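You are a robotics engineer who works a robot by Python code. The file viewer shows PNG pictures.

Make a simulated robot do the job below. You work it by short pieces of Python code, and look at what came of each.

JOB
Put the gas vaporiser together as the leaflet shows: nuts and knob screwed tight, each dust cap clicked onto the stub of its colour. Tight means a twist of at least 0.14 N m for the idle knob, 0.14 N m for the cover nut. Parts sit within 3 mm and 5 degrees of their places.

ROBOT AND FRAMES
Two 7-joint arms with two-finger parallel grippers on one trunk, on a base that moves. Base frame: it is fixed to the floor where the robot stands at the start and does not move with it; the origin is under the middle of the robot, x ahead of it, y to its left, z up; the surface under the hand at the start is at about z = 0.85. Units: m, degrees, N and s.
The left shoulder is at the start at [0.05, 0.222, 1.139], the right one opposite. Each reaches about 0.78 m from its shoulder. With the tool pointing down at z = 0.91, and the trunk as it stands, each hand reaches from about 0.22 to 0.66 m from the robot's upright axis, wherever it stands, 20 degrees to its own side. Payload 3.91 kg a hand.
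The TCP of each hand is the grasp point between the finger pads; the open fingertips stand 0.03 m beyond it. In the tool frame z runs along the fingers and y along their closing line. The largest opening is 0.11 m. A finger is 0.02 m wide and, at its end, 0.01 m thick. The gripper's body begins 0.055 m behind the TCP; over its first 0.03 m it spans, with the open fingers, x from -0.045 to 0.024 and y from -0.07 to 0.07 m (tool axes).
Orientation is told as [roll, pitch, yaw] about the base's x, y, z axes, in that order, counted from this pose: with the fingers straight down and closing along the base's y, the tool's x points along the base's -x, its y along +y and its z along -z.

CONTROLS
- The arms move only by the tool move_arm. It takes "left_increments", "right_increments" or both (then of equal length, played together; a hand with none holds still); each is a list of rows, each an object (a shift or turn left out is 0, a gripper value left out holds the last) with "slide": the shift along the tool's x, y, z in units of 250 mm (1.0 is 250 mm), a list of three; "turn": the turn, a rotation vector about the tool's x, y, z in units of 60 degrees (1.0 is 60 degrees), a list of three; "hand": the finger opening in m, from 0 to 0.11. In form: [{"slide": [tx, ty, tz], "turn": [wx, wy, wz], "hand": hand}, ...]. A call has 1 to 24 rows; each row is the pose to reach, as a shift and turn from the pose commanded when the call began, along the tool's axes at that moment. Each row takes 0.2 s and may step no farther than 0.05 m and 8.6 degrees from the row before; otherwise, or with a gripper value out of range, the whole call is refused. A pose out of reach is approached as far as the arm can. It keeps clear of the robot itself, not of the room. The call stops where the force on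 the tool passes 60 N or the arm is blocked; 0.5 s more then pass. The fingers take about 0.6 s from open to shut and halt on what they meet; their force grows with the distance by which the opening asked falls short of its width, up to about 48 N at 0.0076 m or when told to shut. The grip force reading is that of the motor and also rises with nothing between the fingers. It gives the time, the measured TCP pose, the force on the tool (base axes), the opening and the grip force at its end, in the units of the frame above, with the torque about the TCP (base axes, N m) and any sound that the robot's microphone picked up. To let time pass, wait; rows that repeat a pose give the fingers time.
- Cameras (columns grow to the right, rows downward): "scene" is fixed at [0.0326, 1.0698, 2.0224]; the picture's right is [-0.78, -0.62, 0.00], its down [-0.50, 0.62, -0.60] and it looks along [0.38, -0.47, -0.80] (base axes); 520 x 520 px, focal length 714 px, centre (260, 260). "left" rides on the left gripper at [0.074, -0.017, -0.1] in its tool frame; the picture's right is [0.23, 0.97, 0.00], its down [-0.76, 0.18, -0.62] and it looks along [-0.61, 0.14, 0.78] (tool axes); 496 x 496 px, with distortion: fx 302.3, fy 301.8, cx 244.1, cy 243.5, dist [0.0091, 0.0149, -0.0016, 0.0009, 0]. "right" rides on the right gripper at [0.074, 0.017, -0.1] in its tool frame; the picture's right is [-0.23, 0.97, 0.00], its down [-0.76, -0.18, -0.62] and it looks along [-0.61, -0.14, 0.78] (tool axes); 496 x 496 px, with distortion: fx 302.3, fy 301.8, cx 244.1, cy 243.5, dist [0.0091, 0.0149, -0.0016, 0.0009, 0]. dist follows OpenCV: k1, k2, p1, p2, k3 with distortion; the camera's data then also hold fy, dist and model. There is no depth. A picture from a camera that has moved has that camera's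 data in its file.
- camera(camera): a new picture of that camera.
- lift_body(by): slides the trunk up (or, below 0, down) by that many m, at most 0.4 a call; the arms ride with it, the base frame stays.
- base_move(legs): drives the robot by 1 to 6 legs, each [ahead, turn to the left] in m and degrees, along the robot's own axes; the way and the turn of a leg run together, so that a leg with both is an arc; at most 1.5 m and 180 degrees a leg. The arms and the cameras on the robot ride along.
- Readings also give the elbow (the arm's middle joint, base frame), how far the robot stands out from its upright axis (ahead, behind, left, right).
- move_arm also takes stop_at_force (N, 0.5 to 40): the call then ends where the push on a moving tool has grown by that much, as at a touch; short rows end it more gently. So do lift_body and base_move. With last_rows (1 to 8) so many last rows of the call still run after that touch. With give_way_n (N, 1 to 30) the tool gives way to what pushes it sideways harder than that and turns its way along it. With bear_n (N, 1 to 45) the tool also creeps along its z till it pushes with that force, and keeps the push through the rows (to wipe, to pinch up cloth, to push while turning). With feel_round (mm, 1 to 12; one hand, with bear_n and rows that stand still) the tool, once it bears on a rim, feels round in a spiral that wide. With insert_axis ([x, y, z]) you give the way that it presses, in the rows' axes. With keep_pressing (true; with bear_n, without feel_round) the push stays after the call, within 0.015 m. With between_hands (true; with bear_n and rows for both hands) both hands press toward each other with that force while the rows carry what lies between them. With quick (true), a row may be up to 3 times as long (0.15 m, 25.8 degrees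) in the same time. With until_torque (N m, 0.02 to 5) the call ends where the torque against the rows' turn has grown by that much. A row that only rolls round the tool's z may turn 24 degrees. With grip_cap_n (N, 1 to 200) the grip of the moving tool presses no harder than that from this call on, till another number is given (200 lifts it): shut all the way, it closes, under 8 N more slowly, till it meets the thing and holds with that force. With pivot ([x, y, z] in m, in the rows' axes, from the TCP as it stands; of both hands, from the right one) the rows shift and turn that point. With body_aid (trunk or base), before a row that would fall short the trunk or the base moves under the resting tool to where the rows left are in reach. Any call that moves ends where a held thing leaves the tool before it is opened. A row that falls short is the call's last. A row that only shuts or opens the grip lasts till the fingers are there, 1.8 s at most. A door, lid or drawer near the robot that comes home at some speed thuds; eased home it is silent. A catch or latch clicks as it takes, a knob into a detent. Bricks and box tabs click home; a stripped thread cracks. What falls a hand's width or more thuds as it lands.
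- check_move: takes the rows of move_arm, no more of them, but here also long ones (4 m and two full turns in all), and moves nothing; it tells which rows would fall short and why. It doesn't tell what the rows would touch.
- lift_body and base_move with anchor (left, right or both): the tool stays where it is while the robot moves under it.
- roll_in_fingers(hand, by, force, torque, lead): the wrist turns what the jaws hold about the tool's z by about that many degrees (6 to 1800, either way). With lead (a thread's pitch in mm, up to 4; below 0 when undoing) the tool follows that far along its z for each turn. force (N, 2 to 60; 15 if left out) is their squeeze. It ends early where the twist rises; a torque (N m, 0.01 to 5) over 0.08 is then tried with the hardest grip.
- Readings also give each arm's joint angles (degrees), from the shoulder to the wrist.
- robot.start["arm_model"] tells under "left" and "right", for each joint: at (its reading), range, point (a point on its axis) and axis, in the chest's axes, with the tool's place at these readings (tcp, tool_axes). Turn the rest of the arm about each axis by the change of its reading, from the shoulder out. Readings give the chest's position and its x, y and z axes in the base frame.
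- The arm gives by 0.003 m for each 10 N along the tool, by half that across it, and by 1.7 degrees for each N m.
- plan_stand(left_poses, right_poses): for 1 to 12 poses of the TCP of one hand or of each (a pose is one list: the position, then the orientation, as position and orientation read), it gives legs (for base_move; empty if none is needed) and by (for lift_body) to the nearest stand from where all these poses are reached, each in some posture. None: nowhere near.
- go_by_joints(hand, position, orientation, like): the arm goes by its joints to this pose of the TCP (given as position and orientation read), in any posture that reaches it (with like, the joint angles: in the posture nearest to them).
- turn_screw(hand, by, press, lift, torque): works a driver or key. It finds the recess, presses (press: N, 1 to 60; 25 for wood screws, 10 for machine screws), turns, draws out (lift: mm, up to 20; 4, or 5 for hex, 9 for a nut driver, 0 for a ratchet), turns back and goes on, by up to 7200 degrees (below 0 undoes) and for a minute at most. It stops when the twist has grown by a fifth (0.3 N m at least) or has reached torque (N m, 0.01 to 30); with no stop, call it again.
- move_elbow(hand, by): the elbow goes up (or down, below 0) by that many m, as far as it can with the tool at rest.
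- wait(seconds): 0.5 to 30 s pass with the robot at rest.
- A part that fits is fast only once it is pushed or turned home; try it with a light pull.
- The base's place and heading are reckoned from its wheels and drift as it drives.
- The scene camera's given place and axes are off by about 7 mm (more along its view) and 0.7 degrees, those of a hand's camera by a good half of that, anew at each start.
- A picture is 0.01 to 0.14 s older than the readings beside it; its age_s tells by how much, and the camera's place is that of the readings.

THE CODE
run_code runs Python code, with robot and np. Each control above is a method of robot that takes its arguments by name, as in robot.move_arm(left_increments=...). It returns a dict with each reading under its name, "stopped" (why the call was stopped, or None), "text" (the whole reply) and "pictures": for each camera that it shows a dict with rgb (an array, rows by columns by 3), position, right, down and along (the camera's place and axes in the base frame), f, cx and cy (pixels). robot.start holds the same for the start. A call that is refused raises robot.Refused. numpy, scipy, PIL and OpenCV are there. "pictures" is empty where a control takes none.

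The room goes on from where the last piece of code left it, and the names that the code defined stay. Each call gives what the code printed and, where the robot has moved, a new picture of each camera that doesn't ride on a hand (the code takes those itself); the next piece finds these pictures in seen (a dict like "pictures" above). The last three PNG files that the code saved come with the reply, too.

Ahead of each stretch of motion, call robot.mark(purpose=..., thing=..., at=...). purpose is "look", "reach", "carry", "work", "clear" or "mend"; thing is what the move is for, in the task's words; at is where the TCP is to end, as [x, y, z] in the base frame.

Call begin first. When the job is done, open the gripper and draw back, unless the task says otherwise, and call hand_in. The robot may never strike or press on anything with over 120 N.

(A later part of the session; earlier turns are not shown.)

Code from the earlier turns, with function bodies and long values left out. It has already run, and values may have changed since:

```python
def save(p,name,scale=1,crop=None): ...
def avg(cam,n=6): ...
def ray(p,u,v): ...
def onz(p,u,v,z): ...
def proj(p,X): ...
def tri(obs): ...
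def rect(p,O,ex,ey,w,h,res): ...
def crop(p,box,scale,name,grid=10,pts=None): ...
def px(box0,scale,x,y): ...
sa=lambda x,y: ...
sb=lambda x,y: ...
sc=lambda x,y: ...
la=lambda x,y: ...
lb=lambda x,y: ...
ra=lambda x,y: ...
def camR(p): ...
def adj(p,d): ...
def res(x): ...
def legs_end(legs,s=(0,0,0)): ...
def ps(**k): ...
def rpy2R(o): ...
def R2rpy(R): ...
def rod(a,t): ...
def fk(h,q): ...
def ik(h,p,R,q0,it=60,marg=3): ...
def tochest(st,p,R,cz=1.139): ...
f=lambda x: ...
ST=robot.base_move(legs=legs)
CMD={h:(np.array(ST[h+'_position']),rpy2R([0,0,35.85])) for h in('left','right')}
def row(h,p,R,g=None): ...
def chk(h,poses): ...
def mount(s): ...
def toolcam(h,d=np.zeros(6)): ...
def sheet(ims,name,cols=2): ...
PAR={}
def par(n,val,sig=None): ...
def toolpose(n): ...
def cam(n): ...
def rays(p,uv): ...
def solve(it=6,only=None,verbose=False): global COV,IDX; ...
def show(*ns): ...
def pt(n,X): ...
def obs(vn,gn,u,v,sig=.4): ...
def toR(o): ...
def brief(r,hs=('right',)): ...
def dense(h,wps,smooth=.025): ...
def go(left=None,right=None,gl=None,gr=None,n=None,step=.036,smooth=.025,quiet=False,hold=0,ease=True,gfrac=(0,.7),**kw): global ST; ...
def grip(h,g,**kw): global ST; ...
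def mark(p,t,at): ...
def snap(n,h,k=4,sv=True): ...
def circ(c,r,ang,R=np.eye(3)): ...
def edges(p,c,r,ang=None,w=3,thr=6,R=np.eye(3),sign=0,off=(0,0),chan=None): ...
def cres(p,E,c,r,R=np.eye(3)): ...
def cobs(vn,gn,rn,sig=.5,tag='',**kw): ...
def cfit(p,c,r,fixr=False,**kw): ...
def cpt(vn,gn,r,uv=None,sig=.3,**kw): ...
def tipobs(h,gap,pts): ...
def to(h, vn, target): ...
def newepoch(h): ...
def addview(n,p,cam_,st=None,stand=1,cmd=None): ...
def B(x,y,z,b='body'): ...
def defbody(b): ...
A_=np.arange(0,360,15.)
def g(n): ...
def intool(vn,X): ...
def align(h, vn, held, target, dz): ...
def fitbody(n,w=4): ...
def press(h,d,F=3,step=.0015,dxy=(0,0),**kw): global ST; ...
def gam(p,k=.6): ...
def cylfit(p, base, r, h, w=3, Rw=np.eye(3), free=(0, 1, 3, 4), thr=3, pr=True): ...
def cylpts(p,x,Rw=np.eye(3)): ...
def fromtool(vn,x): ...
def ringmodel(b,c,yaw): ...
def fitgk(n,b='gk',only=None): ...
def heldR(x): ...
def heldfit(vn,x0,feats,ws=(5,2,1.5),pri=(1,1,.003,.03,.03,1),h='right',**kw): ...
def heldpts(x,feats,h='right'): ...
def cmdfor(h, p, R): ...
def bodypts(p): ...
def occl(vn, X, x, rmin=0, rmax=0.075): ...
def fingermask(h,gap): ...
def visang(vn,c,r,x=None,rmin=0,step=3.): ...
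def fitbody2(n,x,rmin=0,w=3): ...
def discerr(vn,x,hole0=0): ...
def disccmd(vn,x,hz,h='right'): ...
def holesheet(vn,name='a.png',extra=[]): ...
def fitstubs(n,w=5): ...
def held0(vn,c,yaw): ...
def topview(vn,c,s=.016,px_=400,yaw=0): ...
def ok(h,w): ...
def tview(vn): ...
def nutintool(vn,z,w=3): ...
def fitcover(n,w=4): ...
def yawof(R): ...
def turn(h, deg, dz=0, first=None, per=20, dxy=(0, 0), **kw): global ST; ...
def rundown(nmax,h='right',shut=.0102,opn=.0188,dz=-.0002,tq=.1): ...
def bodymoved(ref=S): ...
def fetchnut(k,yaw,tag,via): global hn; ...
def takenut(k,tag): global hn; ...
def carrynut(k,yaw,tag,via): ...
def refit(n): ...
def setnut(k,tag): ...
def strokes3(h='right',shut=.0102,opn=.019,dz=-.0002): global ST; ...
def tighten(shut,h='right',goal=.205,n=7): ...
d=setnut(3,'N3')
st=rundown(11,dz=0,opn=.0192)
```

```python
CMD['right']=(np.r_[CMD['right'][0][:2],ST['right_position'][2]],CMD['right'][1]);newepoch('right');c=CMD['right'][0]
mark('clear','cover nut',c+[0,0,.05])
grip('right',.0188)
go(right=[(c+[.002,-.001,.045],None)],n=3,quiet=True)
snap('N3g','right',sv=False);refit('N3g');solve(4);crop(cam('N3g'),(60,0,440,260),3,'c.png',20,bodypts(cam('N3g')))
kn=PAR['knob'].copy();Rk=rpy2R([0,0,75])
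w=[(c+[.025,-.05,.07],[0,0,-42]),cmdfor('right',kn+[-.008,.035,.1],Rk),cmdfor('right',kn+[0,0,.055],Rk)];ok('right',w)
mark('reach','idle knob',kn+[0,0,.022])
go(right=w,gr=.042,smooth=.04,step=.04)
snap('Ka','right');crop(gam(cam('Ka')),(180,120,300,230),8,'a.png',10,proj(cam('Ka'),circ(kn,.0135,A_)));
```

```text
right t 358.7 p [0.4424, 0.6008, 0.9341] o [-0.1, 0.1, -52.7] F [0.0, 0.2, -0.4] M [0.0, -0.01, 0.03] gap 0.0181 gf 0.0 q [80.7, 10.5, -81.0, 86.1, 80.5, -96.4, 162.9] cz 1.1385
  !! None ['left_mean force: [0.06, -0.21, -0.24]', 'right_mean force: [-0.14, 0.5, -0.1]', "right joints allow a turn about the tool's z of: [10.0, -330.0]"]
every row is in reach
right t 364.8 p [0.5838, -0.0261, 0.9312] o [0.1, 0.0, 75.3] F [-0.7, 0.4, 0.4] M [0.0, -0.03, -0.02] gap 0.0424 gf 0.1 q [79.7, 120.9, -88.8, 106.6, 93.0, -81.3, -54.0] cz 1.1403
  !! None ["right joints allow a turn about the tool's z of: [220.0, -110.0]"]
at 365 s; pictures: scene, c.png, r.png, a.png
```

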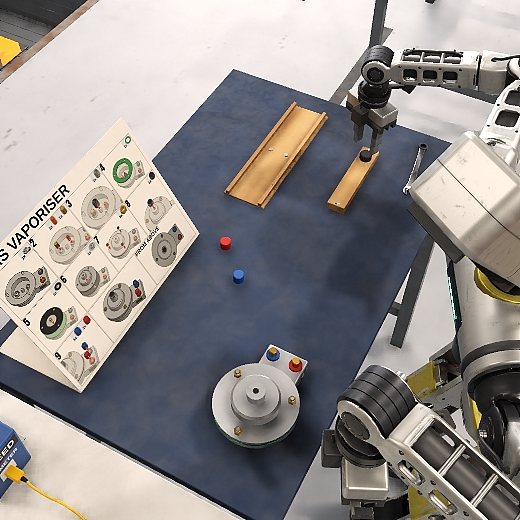

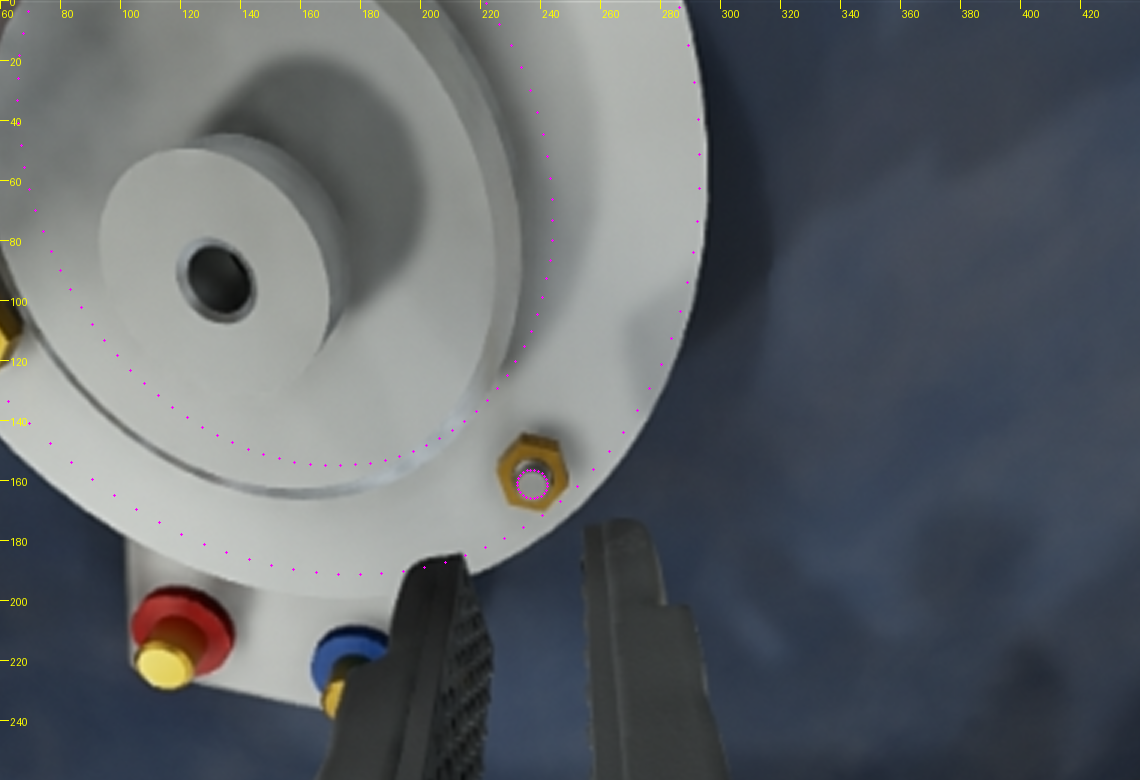

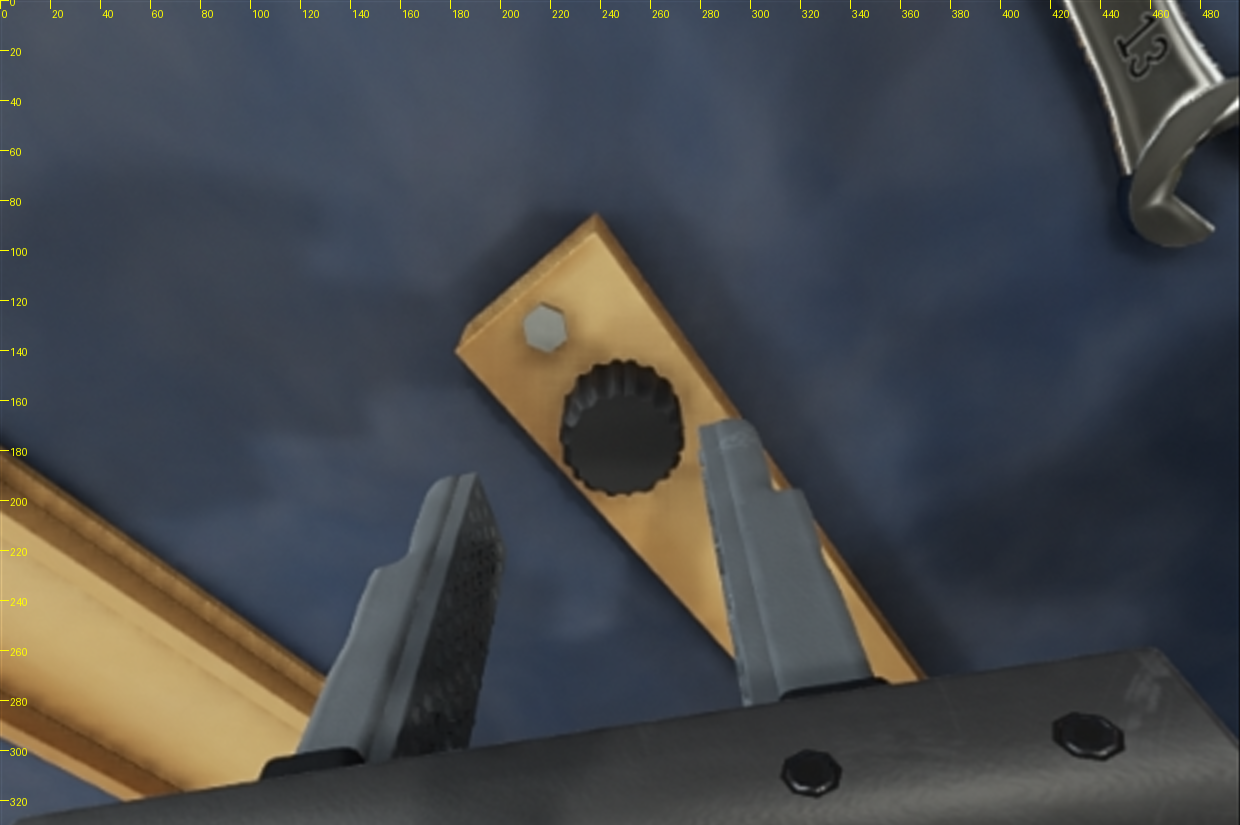

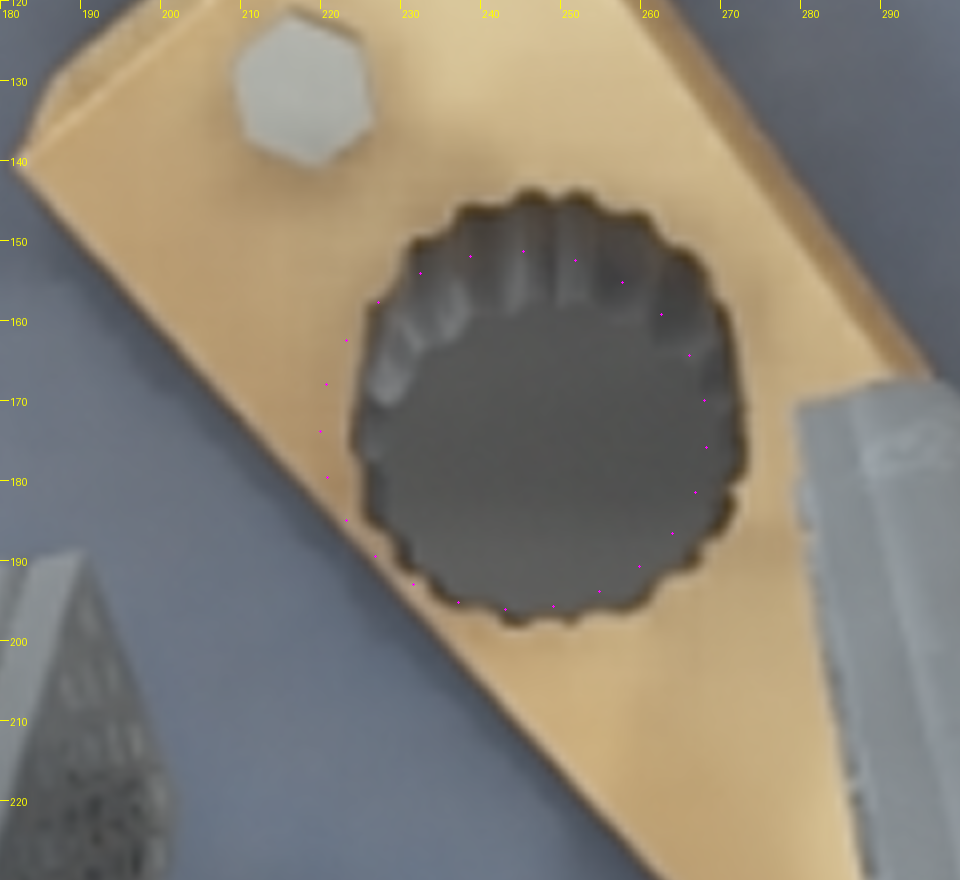

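```python
zb=PAR['nut1'][2]-.0065
for n in('N3a','N3b'):
    x=cylfit(cam(n),np.r_[.5805,-.0253,zb],.0133,.012,w=4);obs(n,'knob',*proj(cam(n),x[:3]+[0,0,x[4]])[0],.4)
p=cam('Ka');x=cylfit(p,onz(p,248.6,176,zb+.012)-[0,0,.012],.0133,.012,w=3);obs('Ka','knob',*proj(p,x[:3]+[0,0,x[4]])[0],.4);solve(6);show('knob');print(intool('Ka',PAR['knob']))
xk=cylfit(cam('Ka'),np.r_[PAR['knob'][:2],zb],x[3],x[4],w=3)
go(right=[(align('right','Ka',np.array([0,0,.0335]),xk[:3],0),None)],gr=.038,n=4)
snap('Kb','right',sv=False);p=cam('Kb');xk2=cylfit(p,xk[:3],xk[3],xk[4],w=6);d=intool('Kb',xk2[:3]);print(d)
crop(gam(p),(190,150,290,240),7,'a.png',10,cylpts(p,xk2));
```

```text
cyl [ 0.5796 -0.0252  0.8668] r 0.01397 h 0.0117 28 30 med 0.42
cyl [ 0.5794 -0.0249  0.8668] r 0.01393 h 0.0118 27 29 med 0.35
cyl [ 0.5787 -0.0238  0.8668] r 0.01392 h 0.0116 29 31 med 0.37
knob [ 0.5781 -0.0247  0.881 ] +- [0.0005 0.0003 0.0009]
[0.0003 0.0055 0.0498]
cyl [ 0.5786 -0.0236  0.8668] r 0.01393 h 0.0117 29 31 med 0.38
right t 365.8 p [0.5779, -0.0229, 0.9015] o [0.0, 0.0, 75.3] F [-0.8, 0.9, -0.2] M [-0.01, 0.0, 0.07] gap 0.0383 gf 0.1 q [78.7, 120.8, -94.2, 107.9, 91.3, -75.2, -52.8] cz 1.1403
  !! None ["right joints allow a turn about the tool's z of: [220.0, -120.0]"]
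cyl [ 0.5787 -0.024   0.8668] r 0.01390 h 0.0124 29 30 med 0.40
[ 0.0011 -0.0019  0.0342]
at 366 s; pictures: scene, a.png
```

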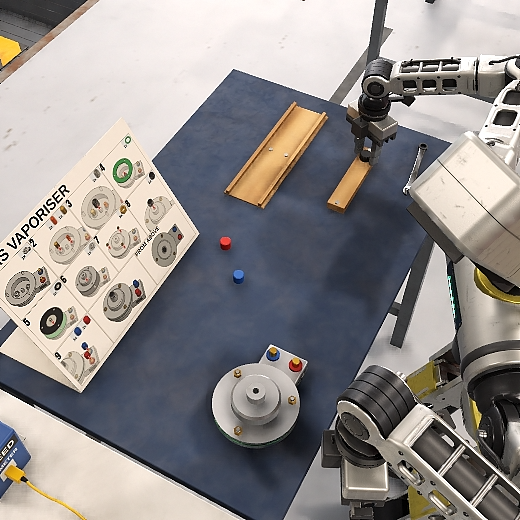

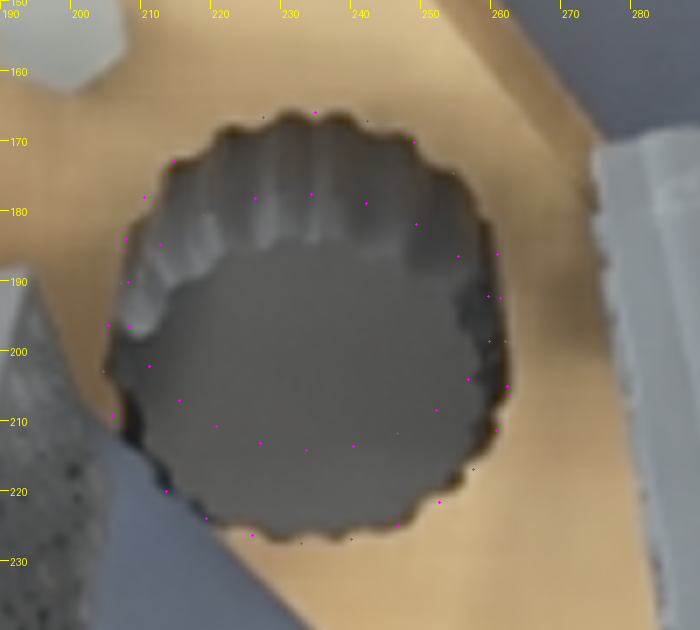

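```python
Rt=CMD['right'][1]
go(right=[(CMD['right'][0]+Rt@[.0009,-.0014,.0003],None)],n=1,quiet=True)
grip('right',.022)
snap('Kc','right',sv=False);p=cam('Kc');xk3=cylfit(p,fromtool('Kc',[0,0,toolpose('Kc')[0][2]-zb]),.0139,.012,w=4,free=(0,1,4));hk=intool('Kc',xk3[:3]);print(hk)
c=CMD['right'][0];bs=g('boss')
mark('carry','idle knob',bs+[0,0,.04])
go(right=[(c+[0,0,.03],None)],n=5)
snap('Kd','right',sv=False);S2=avg('scene',3)
sheet([crop(gam(p),(190,150,290,240),6,None,10,cylpts(p,xk3)),crop(gam(cam('Kd')),(190,140,290,240),6,None,10,cylpts(p,xk3)),crop(S2,(345,125,390,170),12,None)],'a.png')
```

```text
right t 367.2 p [0.5781, -0.0245, 0.9008] o [0.1, 0.0, 75.3] F [-0.1, 0.4, -0.1] M [-0.04, -0.02, 0.04] gap 0.0264 gf 28.2 q [78.7, 120.6, -94.3, 107.5, 91.4, -75.1, -53.1] cz 1.1403
  !! None ['left_mean force: [-0.06, -0.15, -0.15]', 'right_mean force: [-0.23, 0.0, 0.05]', "right joints allow a turn about the tool's z of: [220.0, -110.0]"]
cyl [ 0.5782 -0.0246  0.8668] r 0.01390 h 0.0126 25 30 med 0.45
[-0.     -0.      0.0335]
right t 368.5 p [0.5787, -0.0236, 0.9312] o [0.0, 0.0, 75.3] F [0.1, 0.4, -0.8] M [-0.01, 0.01, 0.0] gap 0.0264 gf 28.6 q [78.4, 122.0, -88.4, 108.4, 93.3, -80.3, -53.3] cz 1.1403
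  !! None ["right joints allow a turn about the tool's z of: [220.0, -110.0]"]
at 369 s; pictures: scene, a.png
```

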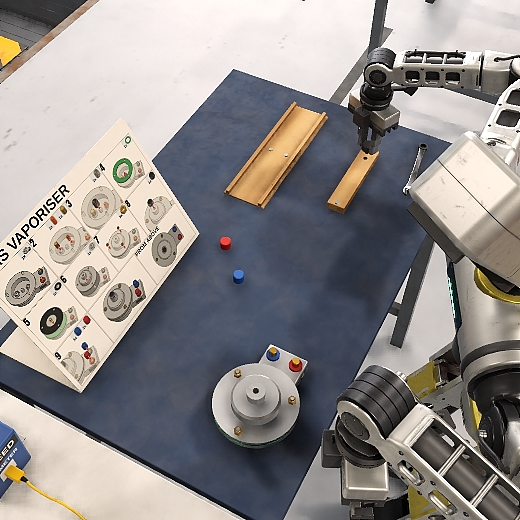

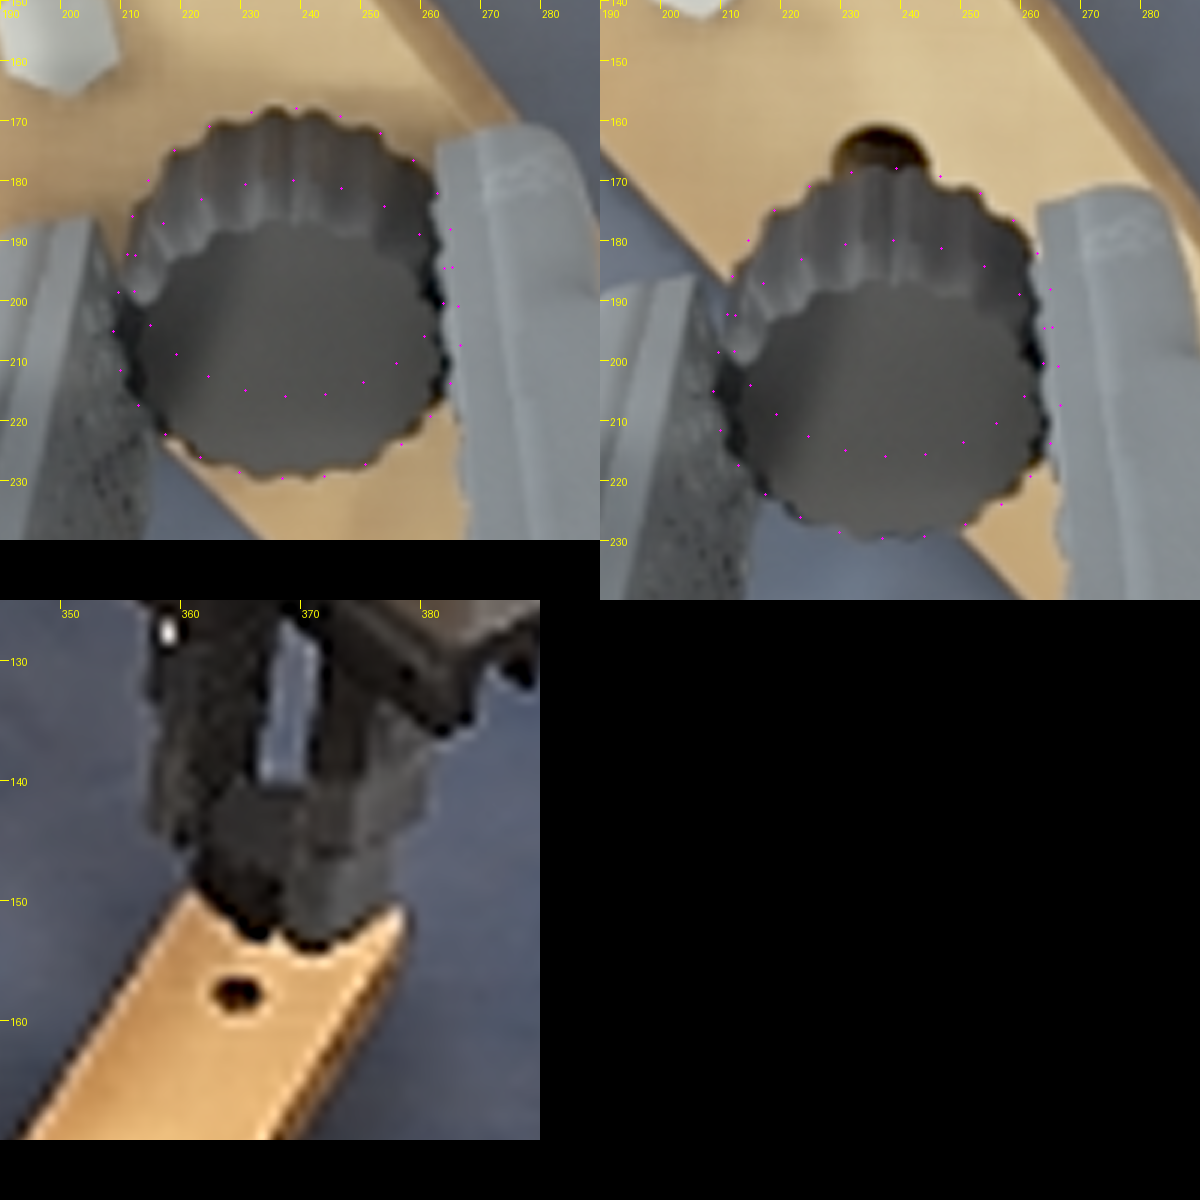

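```python
c=CMD['right'][0];Rk2=rpy2R([0,0,250]);end=bs-Rk2@hk
w=[(c+[-.02,.07,.05],[0,0,92]),([.45,.42,1.025],[0,0,190]),cmdfor('right',end+[.002,-.01,.052],Rk2),cmdfor('right',end+[0,0,.032],Rk2)]
ok('right',w+[(end,[0,0,y]) for y in(250,160,70,-30)])
go(right=w,smooth=.03,step=.04)
snap('Ke','right');refit('Ke');solve(4);print(intool('Ke',g('boss')),hk)
pl=avg('left',3);S2=avg('scene',3)
sheet([crop(gam(cam('Ke')),(190,130,290,240),6,None,10,np.vstack([cylpts(p,xk3),proj(cam('Ke'),circ(g('boss'),.0055,A_))])),crop(S2,(230,350,285,410),11,None)],'a.png')
```

```text
every row is in reach
right t 375.0 p [0.3844, 0.6228, 1.0065] o [0.1, -0.3, -109.8] F [0.4, 0.0, -0.2] M [-0.04, 0.03, 0.02] gap 0.0264 gf 27.9 q [92.3, 2.1, -81.6, 84.0, 91.6, -98.8, -132.0] cz 1.138
  !! None ["right joints allow a turn about the tool's z of: [300.0, -40.0]"]
[-0.0002 -0.0012  0.0653] [-0.     -0.      0.0335]
at 375 s; pictures: scene, r.png, a.png
```

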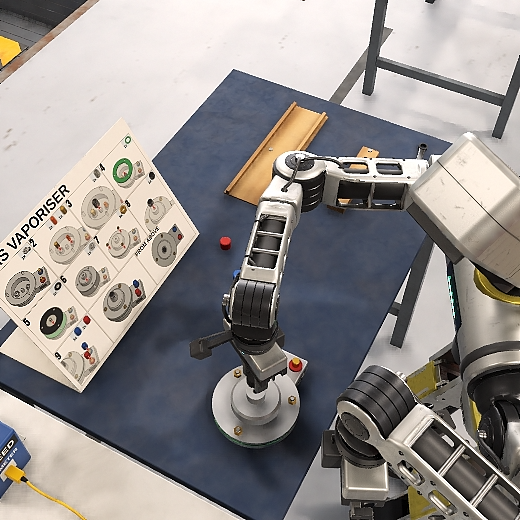

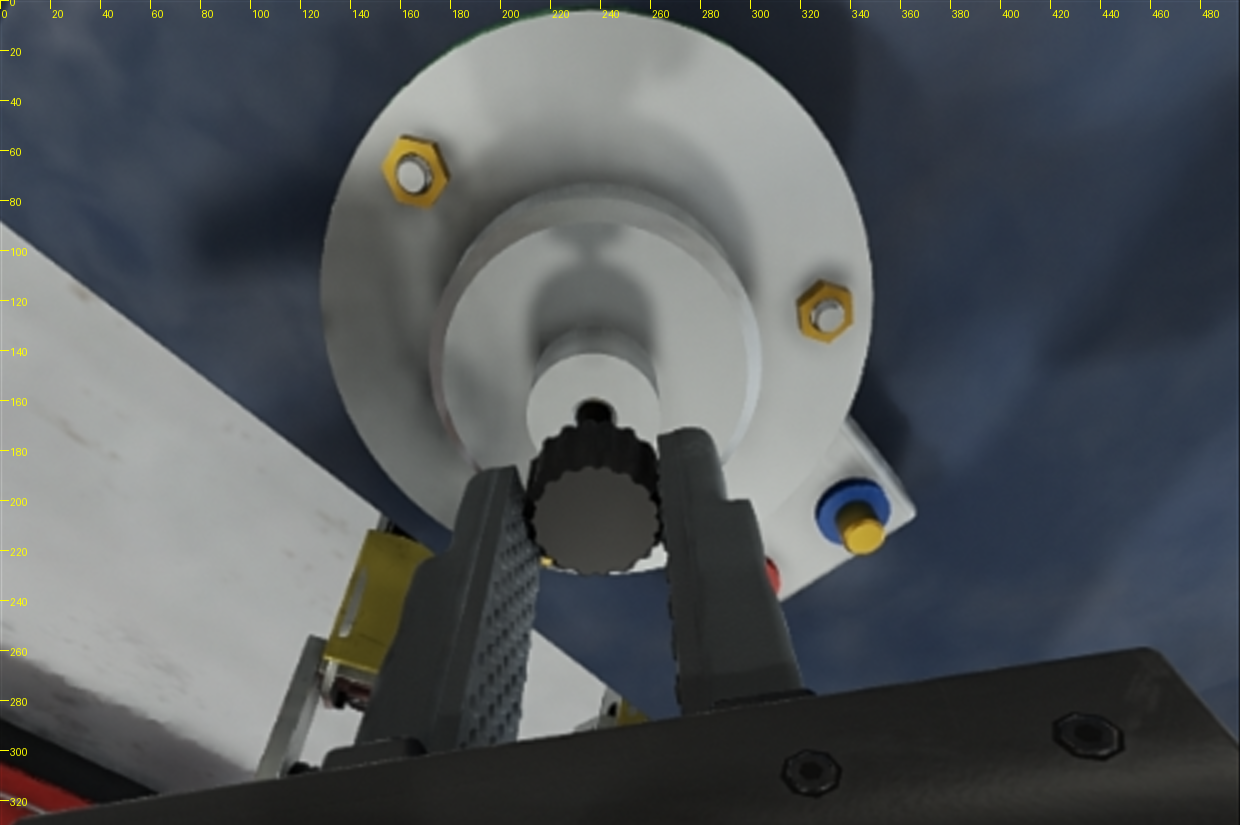

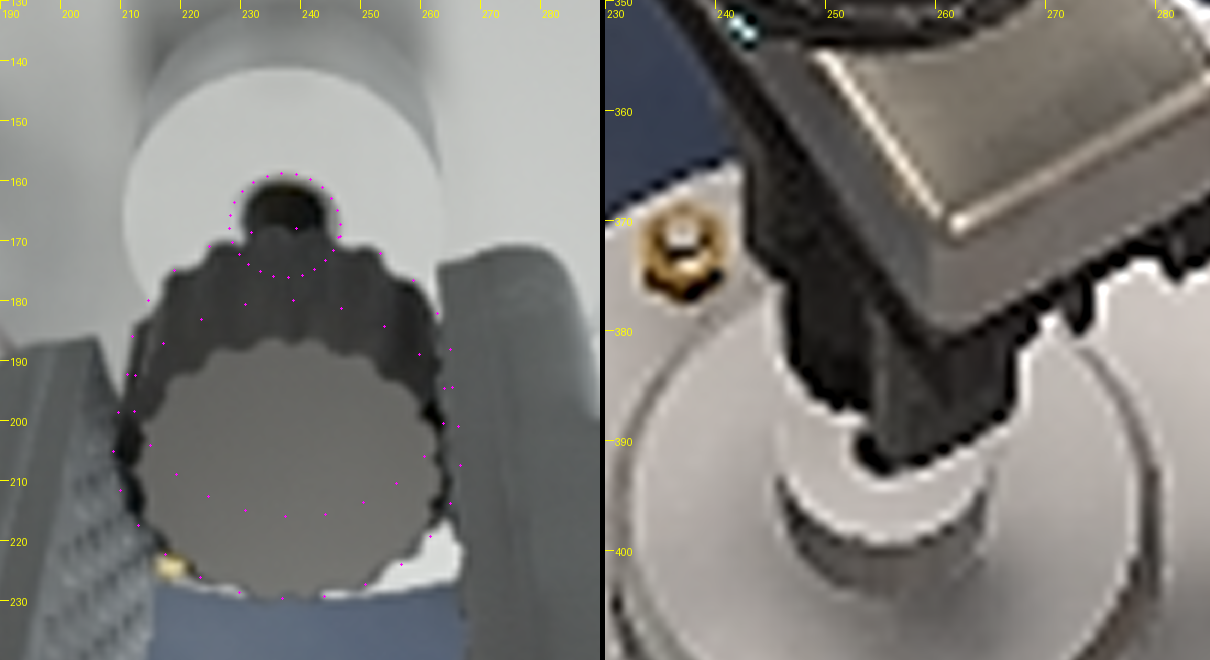

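```python
t=align('right','Ke',hk,g('boss'),.018);t[:2]=CMD['right'][0][:2]+.7*(t-CMD['right'][0])[:2]
go(right=[(t,None)],n=2,quiet=True)
snap('Kf','right',sv=False);refit('Kf');d=align('right','Kf',hk,g('boss'),0)-CMD['right'][0];print(d,ST['right_wrist_force'])
press('right',-d[2]-.001,F=3,dxy=d[:2]*.6,step=.0012)
snap('Kg','right',sv=False);refit('Kg');print(intool('Kg',g('boss'))-hk)
crop(gam(cam('Kg')),(190,130,290,240),6,'a.png',10,np.vstack([cylpts(p,xk3),proj(cam('Kg'),circ(g('boss'),.016,A_))]));
```

```text
[ 0.0002 -0.0006 -0.0173] [0.9, -0.1, -0.8]
right t 379.0 p [0.3825, 0.6226, 0.979] o [0.1, -0.2, -109.9] F [0.4, -0.2, 0.5] M [0.02, 0.01, 0.01] gap 0.0264 gf 28.2 q [90.1, 2.4, -84.4, 85.2, 89.8, -95.7, -131.5] cz 1.1395
  !! stopped in row 14 (right hand): the force on the tool changed by as much as was asked; the commanded pose now lies on the row's line, as far along as the tool got ["right joints allow a turn about the tool's z of: [300.0, -40.0]", "stopped in row 14 (right hand): the force on the tool changed by as much as was asked; the commanded pose now lies on the row's line, as far along as the tool got"]
[0.0006 0.0004 0.0041]
at 379 s; pictures: scene, a.png
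```

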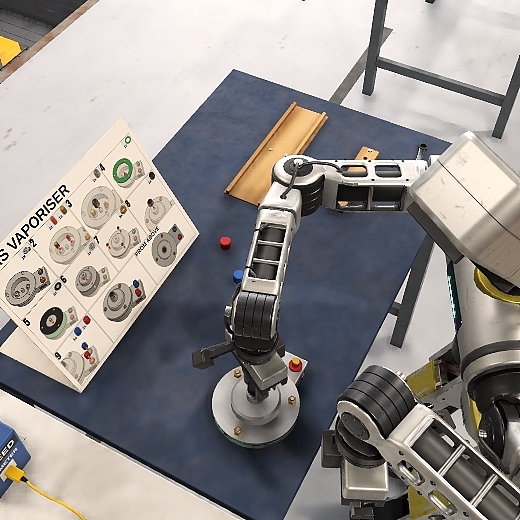

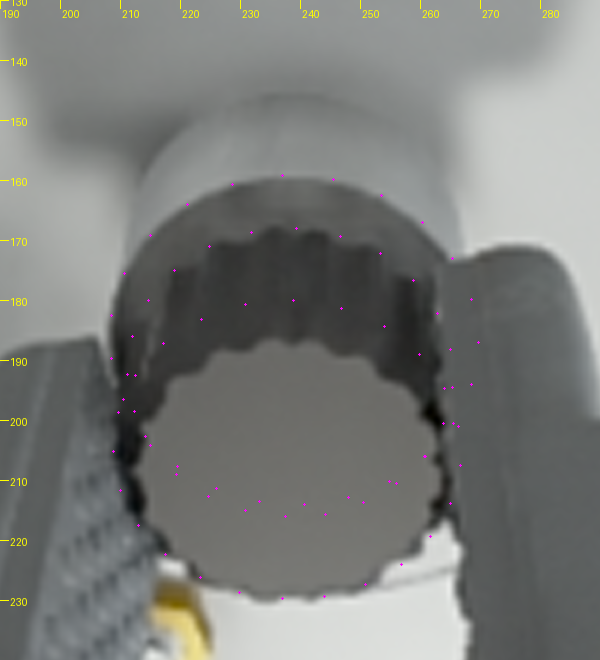

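```python
mark('work','idle knob',CMD['right'][0]-[0,0,.004])
st=turn('right',280,dz=-.0014,until_torque=.1)
snap('Kh','right',sv=False);refit('Kh');print(intool('Kh',g('boss'))-hk)
ims=[crop(gam(cam('Kh')),(190,130,290,240),6,None,10,cylpts(p,xk3))]
if not st:
    turn('right',-280,first=.036,per=23.5)
    snap('Ki','right',sv=False);refit('Ki');print(intool('Ki',g('boss'))-hk)
    ims.append(crop(gam(cam('Ki')),(190,130,290,240),6,None,10,cylpts(p,xk3)))
sheet(ims,'a.png')
```

```text
+280 t382.2 [0.3833, 0.6235, 0.9796] yaw -30.0 F [3.3, -0.9, 1.7] Mz 0.03 gap 0.0264 27.8 
[0.0005 0.0003 0.0032]
-280 t385.5 [0.3827, 0.6233, 0.978] yaw -109.7 F [0.4, 0.1, -0.3] Mz 0.01 gap 0.0365 0.0 
[0.0005 0.0004 0.0021]
at 385 s; pictures: scene, a.png
```

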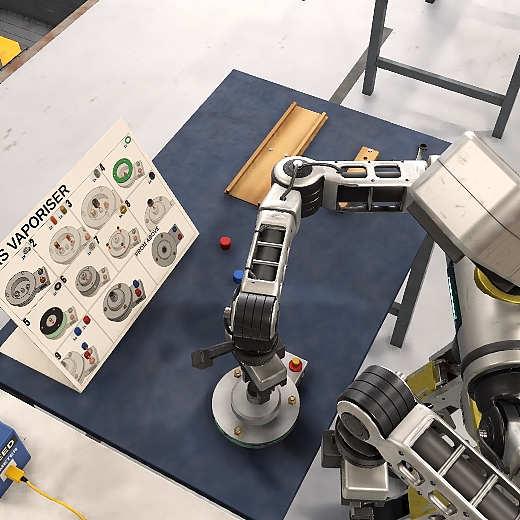

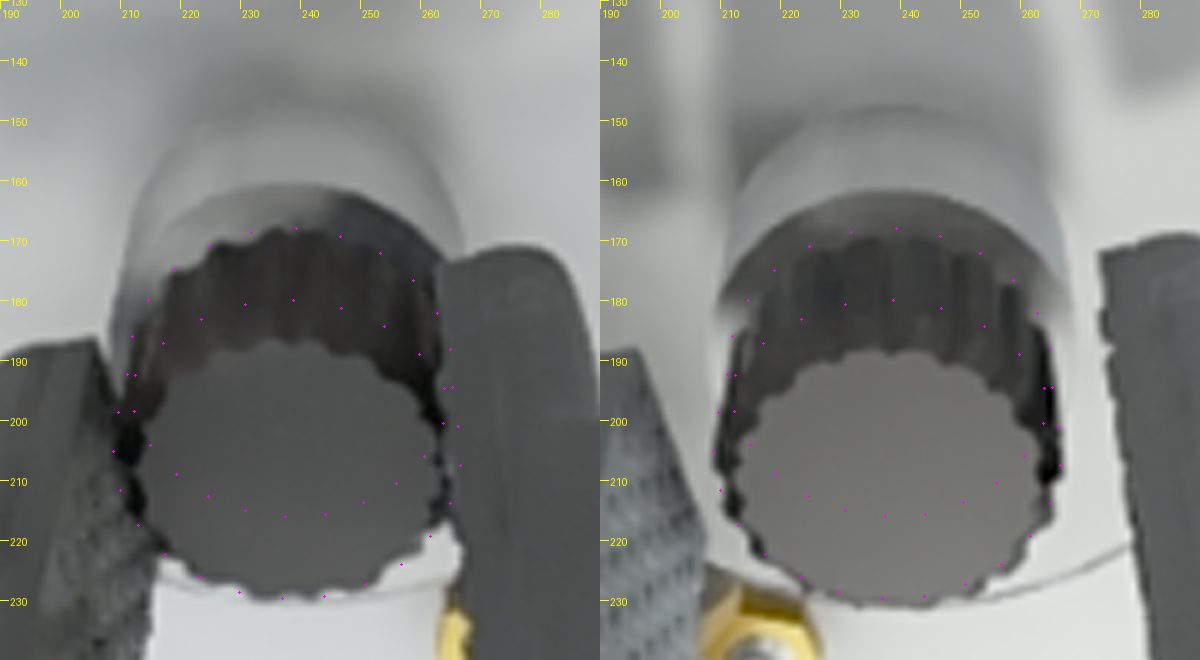

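```python
for i in range(6):
    st=turn('right',280,dz=-.0007,first=.0235,until_torque=.1,per=17.5)
    snap('Kj%d'%i,'right',sv=False);refit('Kj%d'%i);print(intool('Kj%d'%i,g('boss'))-hk)
    if st or ST['right_moment'][2]>.12: break
    turn('right',-280,first=.036,per=23.5)
bodymoved();crop(gam(cam('Kj%d'%i)),(190,130,290,240),6,'a.png',10,cylpts(p,xk3));
```

```text
+280 t389.8 [0.3836, 0.6228, 0.9774] yaw -30.3 F [2.8, 1.5, 0.2] Mz 0.02 gap 0.0262 14.5 
[0.0001 0.0004 0.0014]
-280 t393.1 [0.383, 0.6235, 0.9783] yaw -109.7 F [0.5, 0.5, -1.6] Mz -0.05 gap 0.0361 0.0 
+280 t397.1 [0.3835, 0.6228, 0.976] yaw -30.1 F [2.9, 1.7, 0.2] Mz 0.01 gap 0.0265 18.9 
[0.0003 0.0003 0.0013]
-280 t400.4 [0.3842, 0.6214, 0.9753] yaw -109.7 F [-0.4, 0.0, -1.2] Mz 0.03 gap 0.0356 0.0 
+280 t404.5 [0.3845, 0.6237, 0.9755] yaw -30.2 F [2.6, 0.3, -0.5] Mz 0.0 gap 0.0269 18.7 
[ 0.0005  0.0002 -0.0001]
-280 t407.9 [0.3831, 0.6232, 0.9769] yaw -109.9 F [1.1, -0.7, -0.1] Mz 0.01 gap 0.0354 0.0 
+280 t412.1 [0.3838, 0.624, 0.975] yaw -30.4 F [3.2, -0.1, 0.1] Mz 0.05 gap 0.026 13.8 
[ 0.0001  0.0003 -0.0005]
-280 t415.4 [0.3822, 0.6233, 0.9763] yaw -109.7 F [0.3, -0.9, 1.1] Mz 0.03 gap 0.0363 0.0 
 +26 t416.8 [0.383, 0.6221, 0.9754] yaw -136.1 F [0.1, -1.4, 0.8] Mz -0.06 gap 0.0266 17.0 ['stopped in row 4 (right hand): the torque grew by the amount asked; the commanded pose is now the measured one']
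[ 0.0003  0.0003 -0.0003]
body shift px [(5.6, 3.2, 0.41), (-0.2, 0.2, 0.95), (-1.6, -3.2, 0.91)]
at 417 s; pictures: scene, a.png
```

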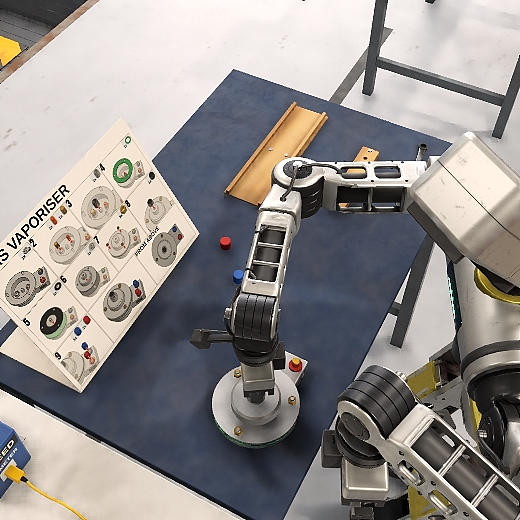

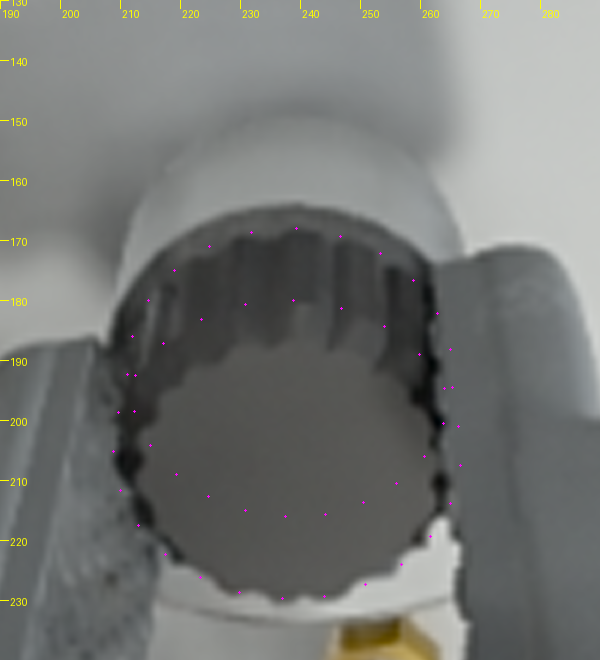

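```python
ms=tighten(.019,n=5);bodymoved()
crop(gam(avg('right',2)),(190,130,290,240),6,'a.png',10,cylpts(p,xk3));show('blue','red','stub');print(g('rstub'),g('bstub'))
```

```text
+6 t418.3 [0.383, 0.6221, 0.9754] yaw -141.7 F [-0.3, 1.5, 0.0] Mz 0.15 gap 0.0257 45.5 
  +2 t419.0 [0.383, 0.6221, 0.9754] yaw -143.9 F [0.0, 0.2, 0.1] Mz 0.17 gap 0.0257 46.0 
  +2 t419.6 [0.383, 0.6221, 0.9754] yaw -146.4 F [-0.8, 0.4, 0.3] Mz 0.18 gap 0.0257 46.0 
  +2 t420.3 [0.383, 0.6221, 0.9753] yaw -149.0 F [0.0, -0.8, 0.0] Mz 0.22 gap 0.0257 45.2 
body shift px [(3.2, 8.0, 0.31), (-0.2, 0.2, 0.95), (-1.6, -3.2, 0.91)]
blue [0.5971 0.4119 0.8668] +- 
red [0.6717 0.3634 0.8685] +- 
stub [0.107  0.023  0.0056] +- 
[0.3788 0.5135 0.8966] [0.4243 0.5213 0.8966]
at 420 s; pictures: scene, a.png
```

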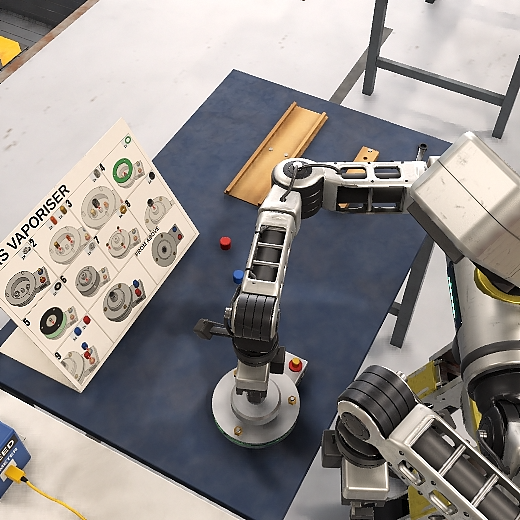

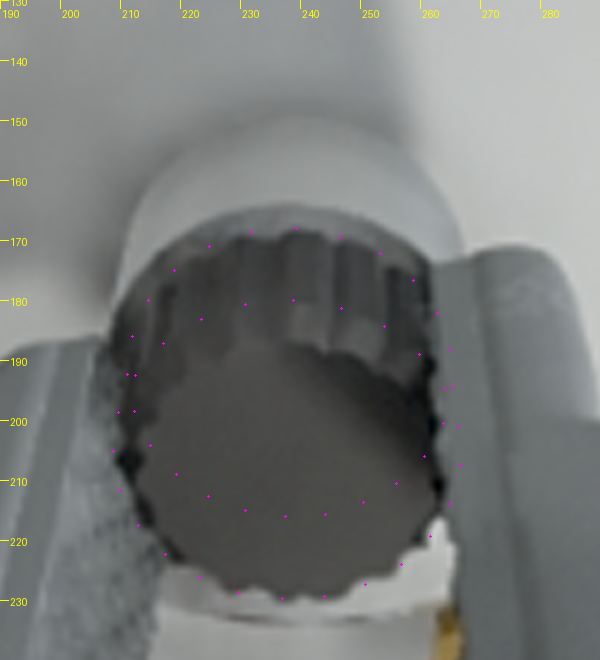

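```python
CMD['right']=(np.r_[CMD['right'][0][:2],ST['right_position'][2]],CMD['right'][1]);newepoch('right');c=CMD['right'][0]
mark('clear','idle knob',c+[0,0,.035])
grip('right',.04)
go(right=[(c+[0,0,.032],None)],n=2,quiet=True)
snap('Kz','right',sv=False);refit('Kz');solve(4);crop(cam('Kz'),(60,0,440,260),3,'c.png',20,bodypts(cam('Kz')))
b=np.r_[PAR['blue'][:2],.868];Rb=rpy2R([0,0,100])
w=[(c+[.05,-.045,.008],[0,0,190]),cmdfor('right',b+[-.012,.012,.09],Rb),cmdfor('right',b+[0,0,.055],Rb)];ok('right',w)
mark('reach','blue dust cap',b+[0,0,.018])
go(right=w,smooth=.04,step=.04)
snap('Ba','right');p=cam('Ba');xc_=cylfit(p,np.r_[b[:2],.8497],.0105,.018,w=6);crop(gam(p),(190,120,290,220),7,'a.png',10,cylpts(p,xc_));
```

```text
right t 420.8 p [0.3831, 0.6222, 0.9754] o [-0.1, -0.3, -149.6] F [0.0, 0.1, 0.1] M [-0.01, 0.01, 0.01] gap 0.0396 gf 0.1 q [88.7, 2.5, -83.6, 85.3, 88.3, -96.1, -92.0] cz 1.1402
  !! None ['left_mean force: [0.16, 0.52, 0.17]', 'right_mean force: [-0.11, 0.0, -0.25]', "right joints allow a turn about the tool's z of: [260.0, -80.0]"]
every row is in reach
right t 426.2 p [0.5958, 0.4126, 0.9215] o [0.0, -0.3, 100.1] F [0.5, 0.2, 0.4] M [0.0, -0.04, 0.01] gap 0.0396 gf 0.1 q [80.9, 50.1, -83.3, 100.7, 84.4, -90.5, -14.1] cz 1.1388
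  !! None ["right joints allow a turn about the tool's z of: [180.0, -150.0]"]
cyl [0.5963 0.4117 0.8497] r 0.01106 h 0.0165 29 31 med 0.15
at 426 s; pictures: scene, c.png, r.png, a.png
```

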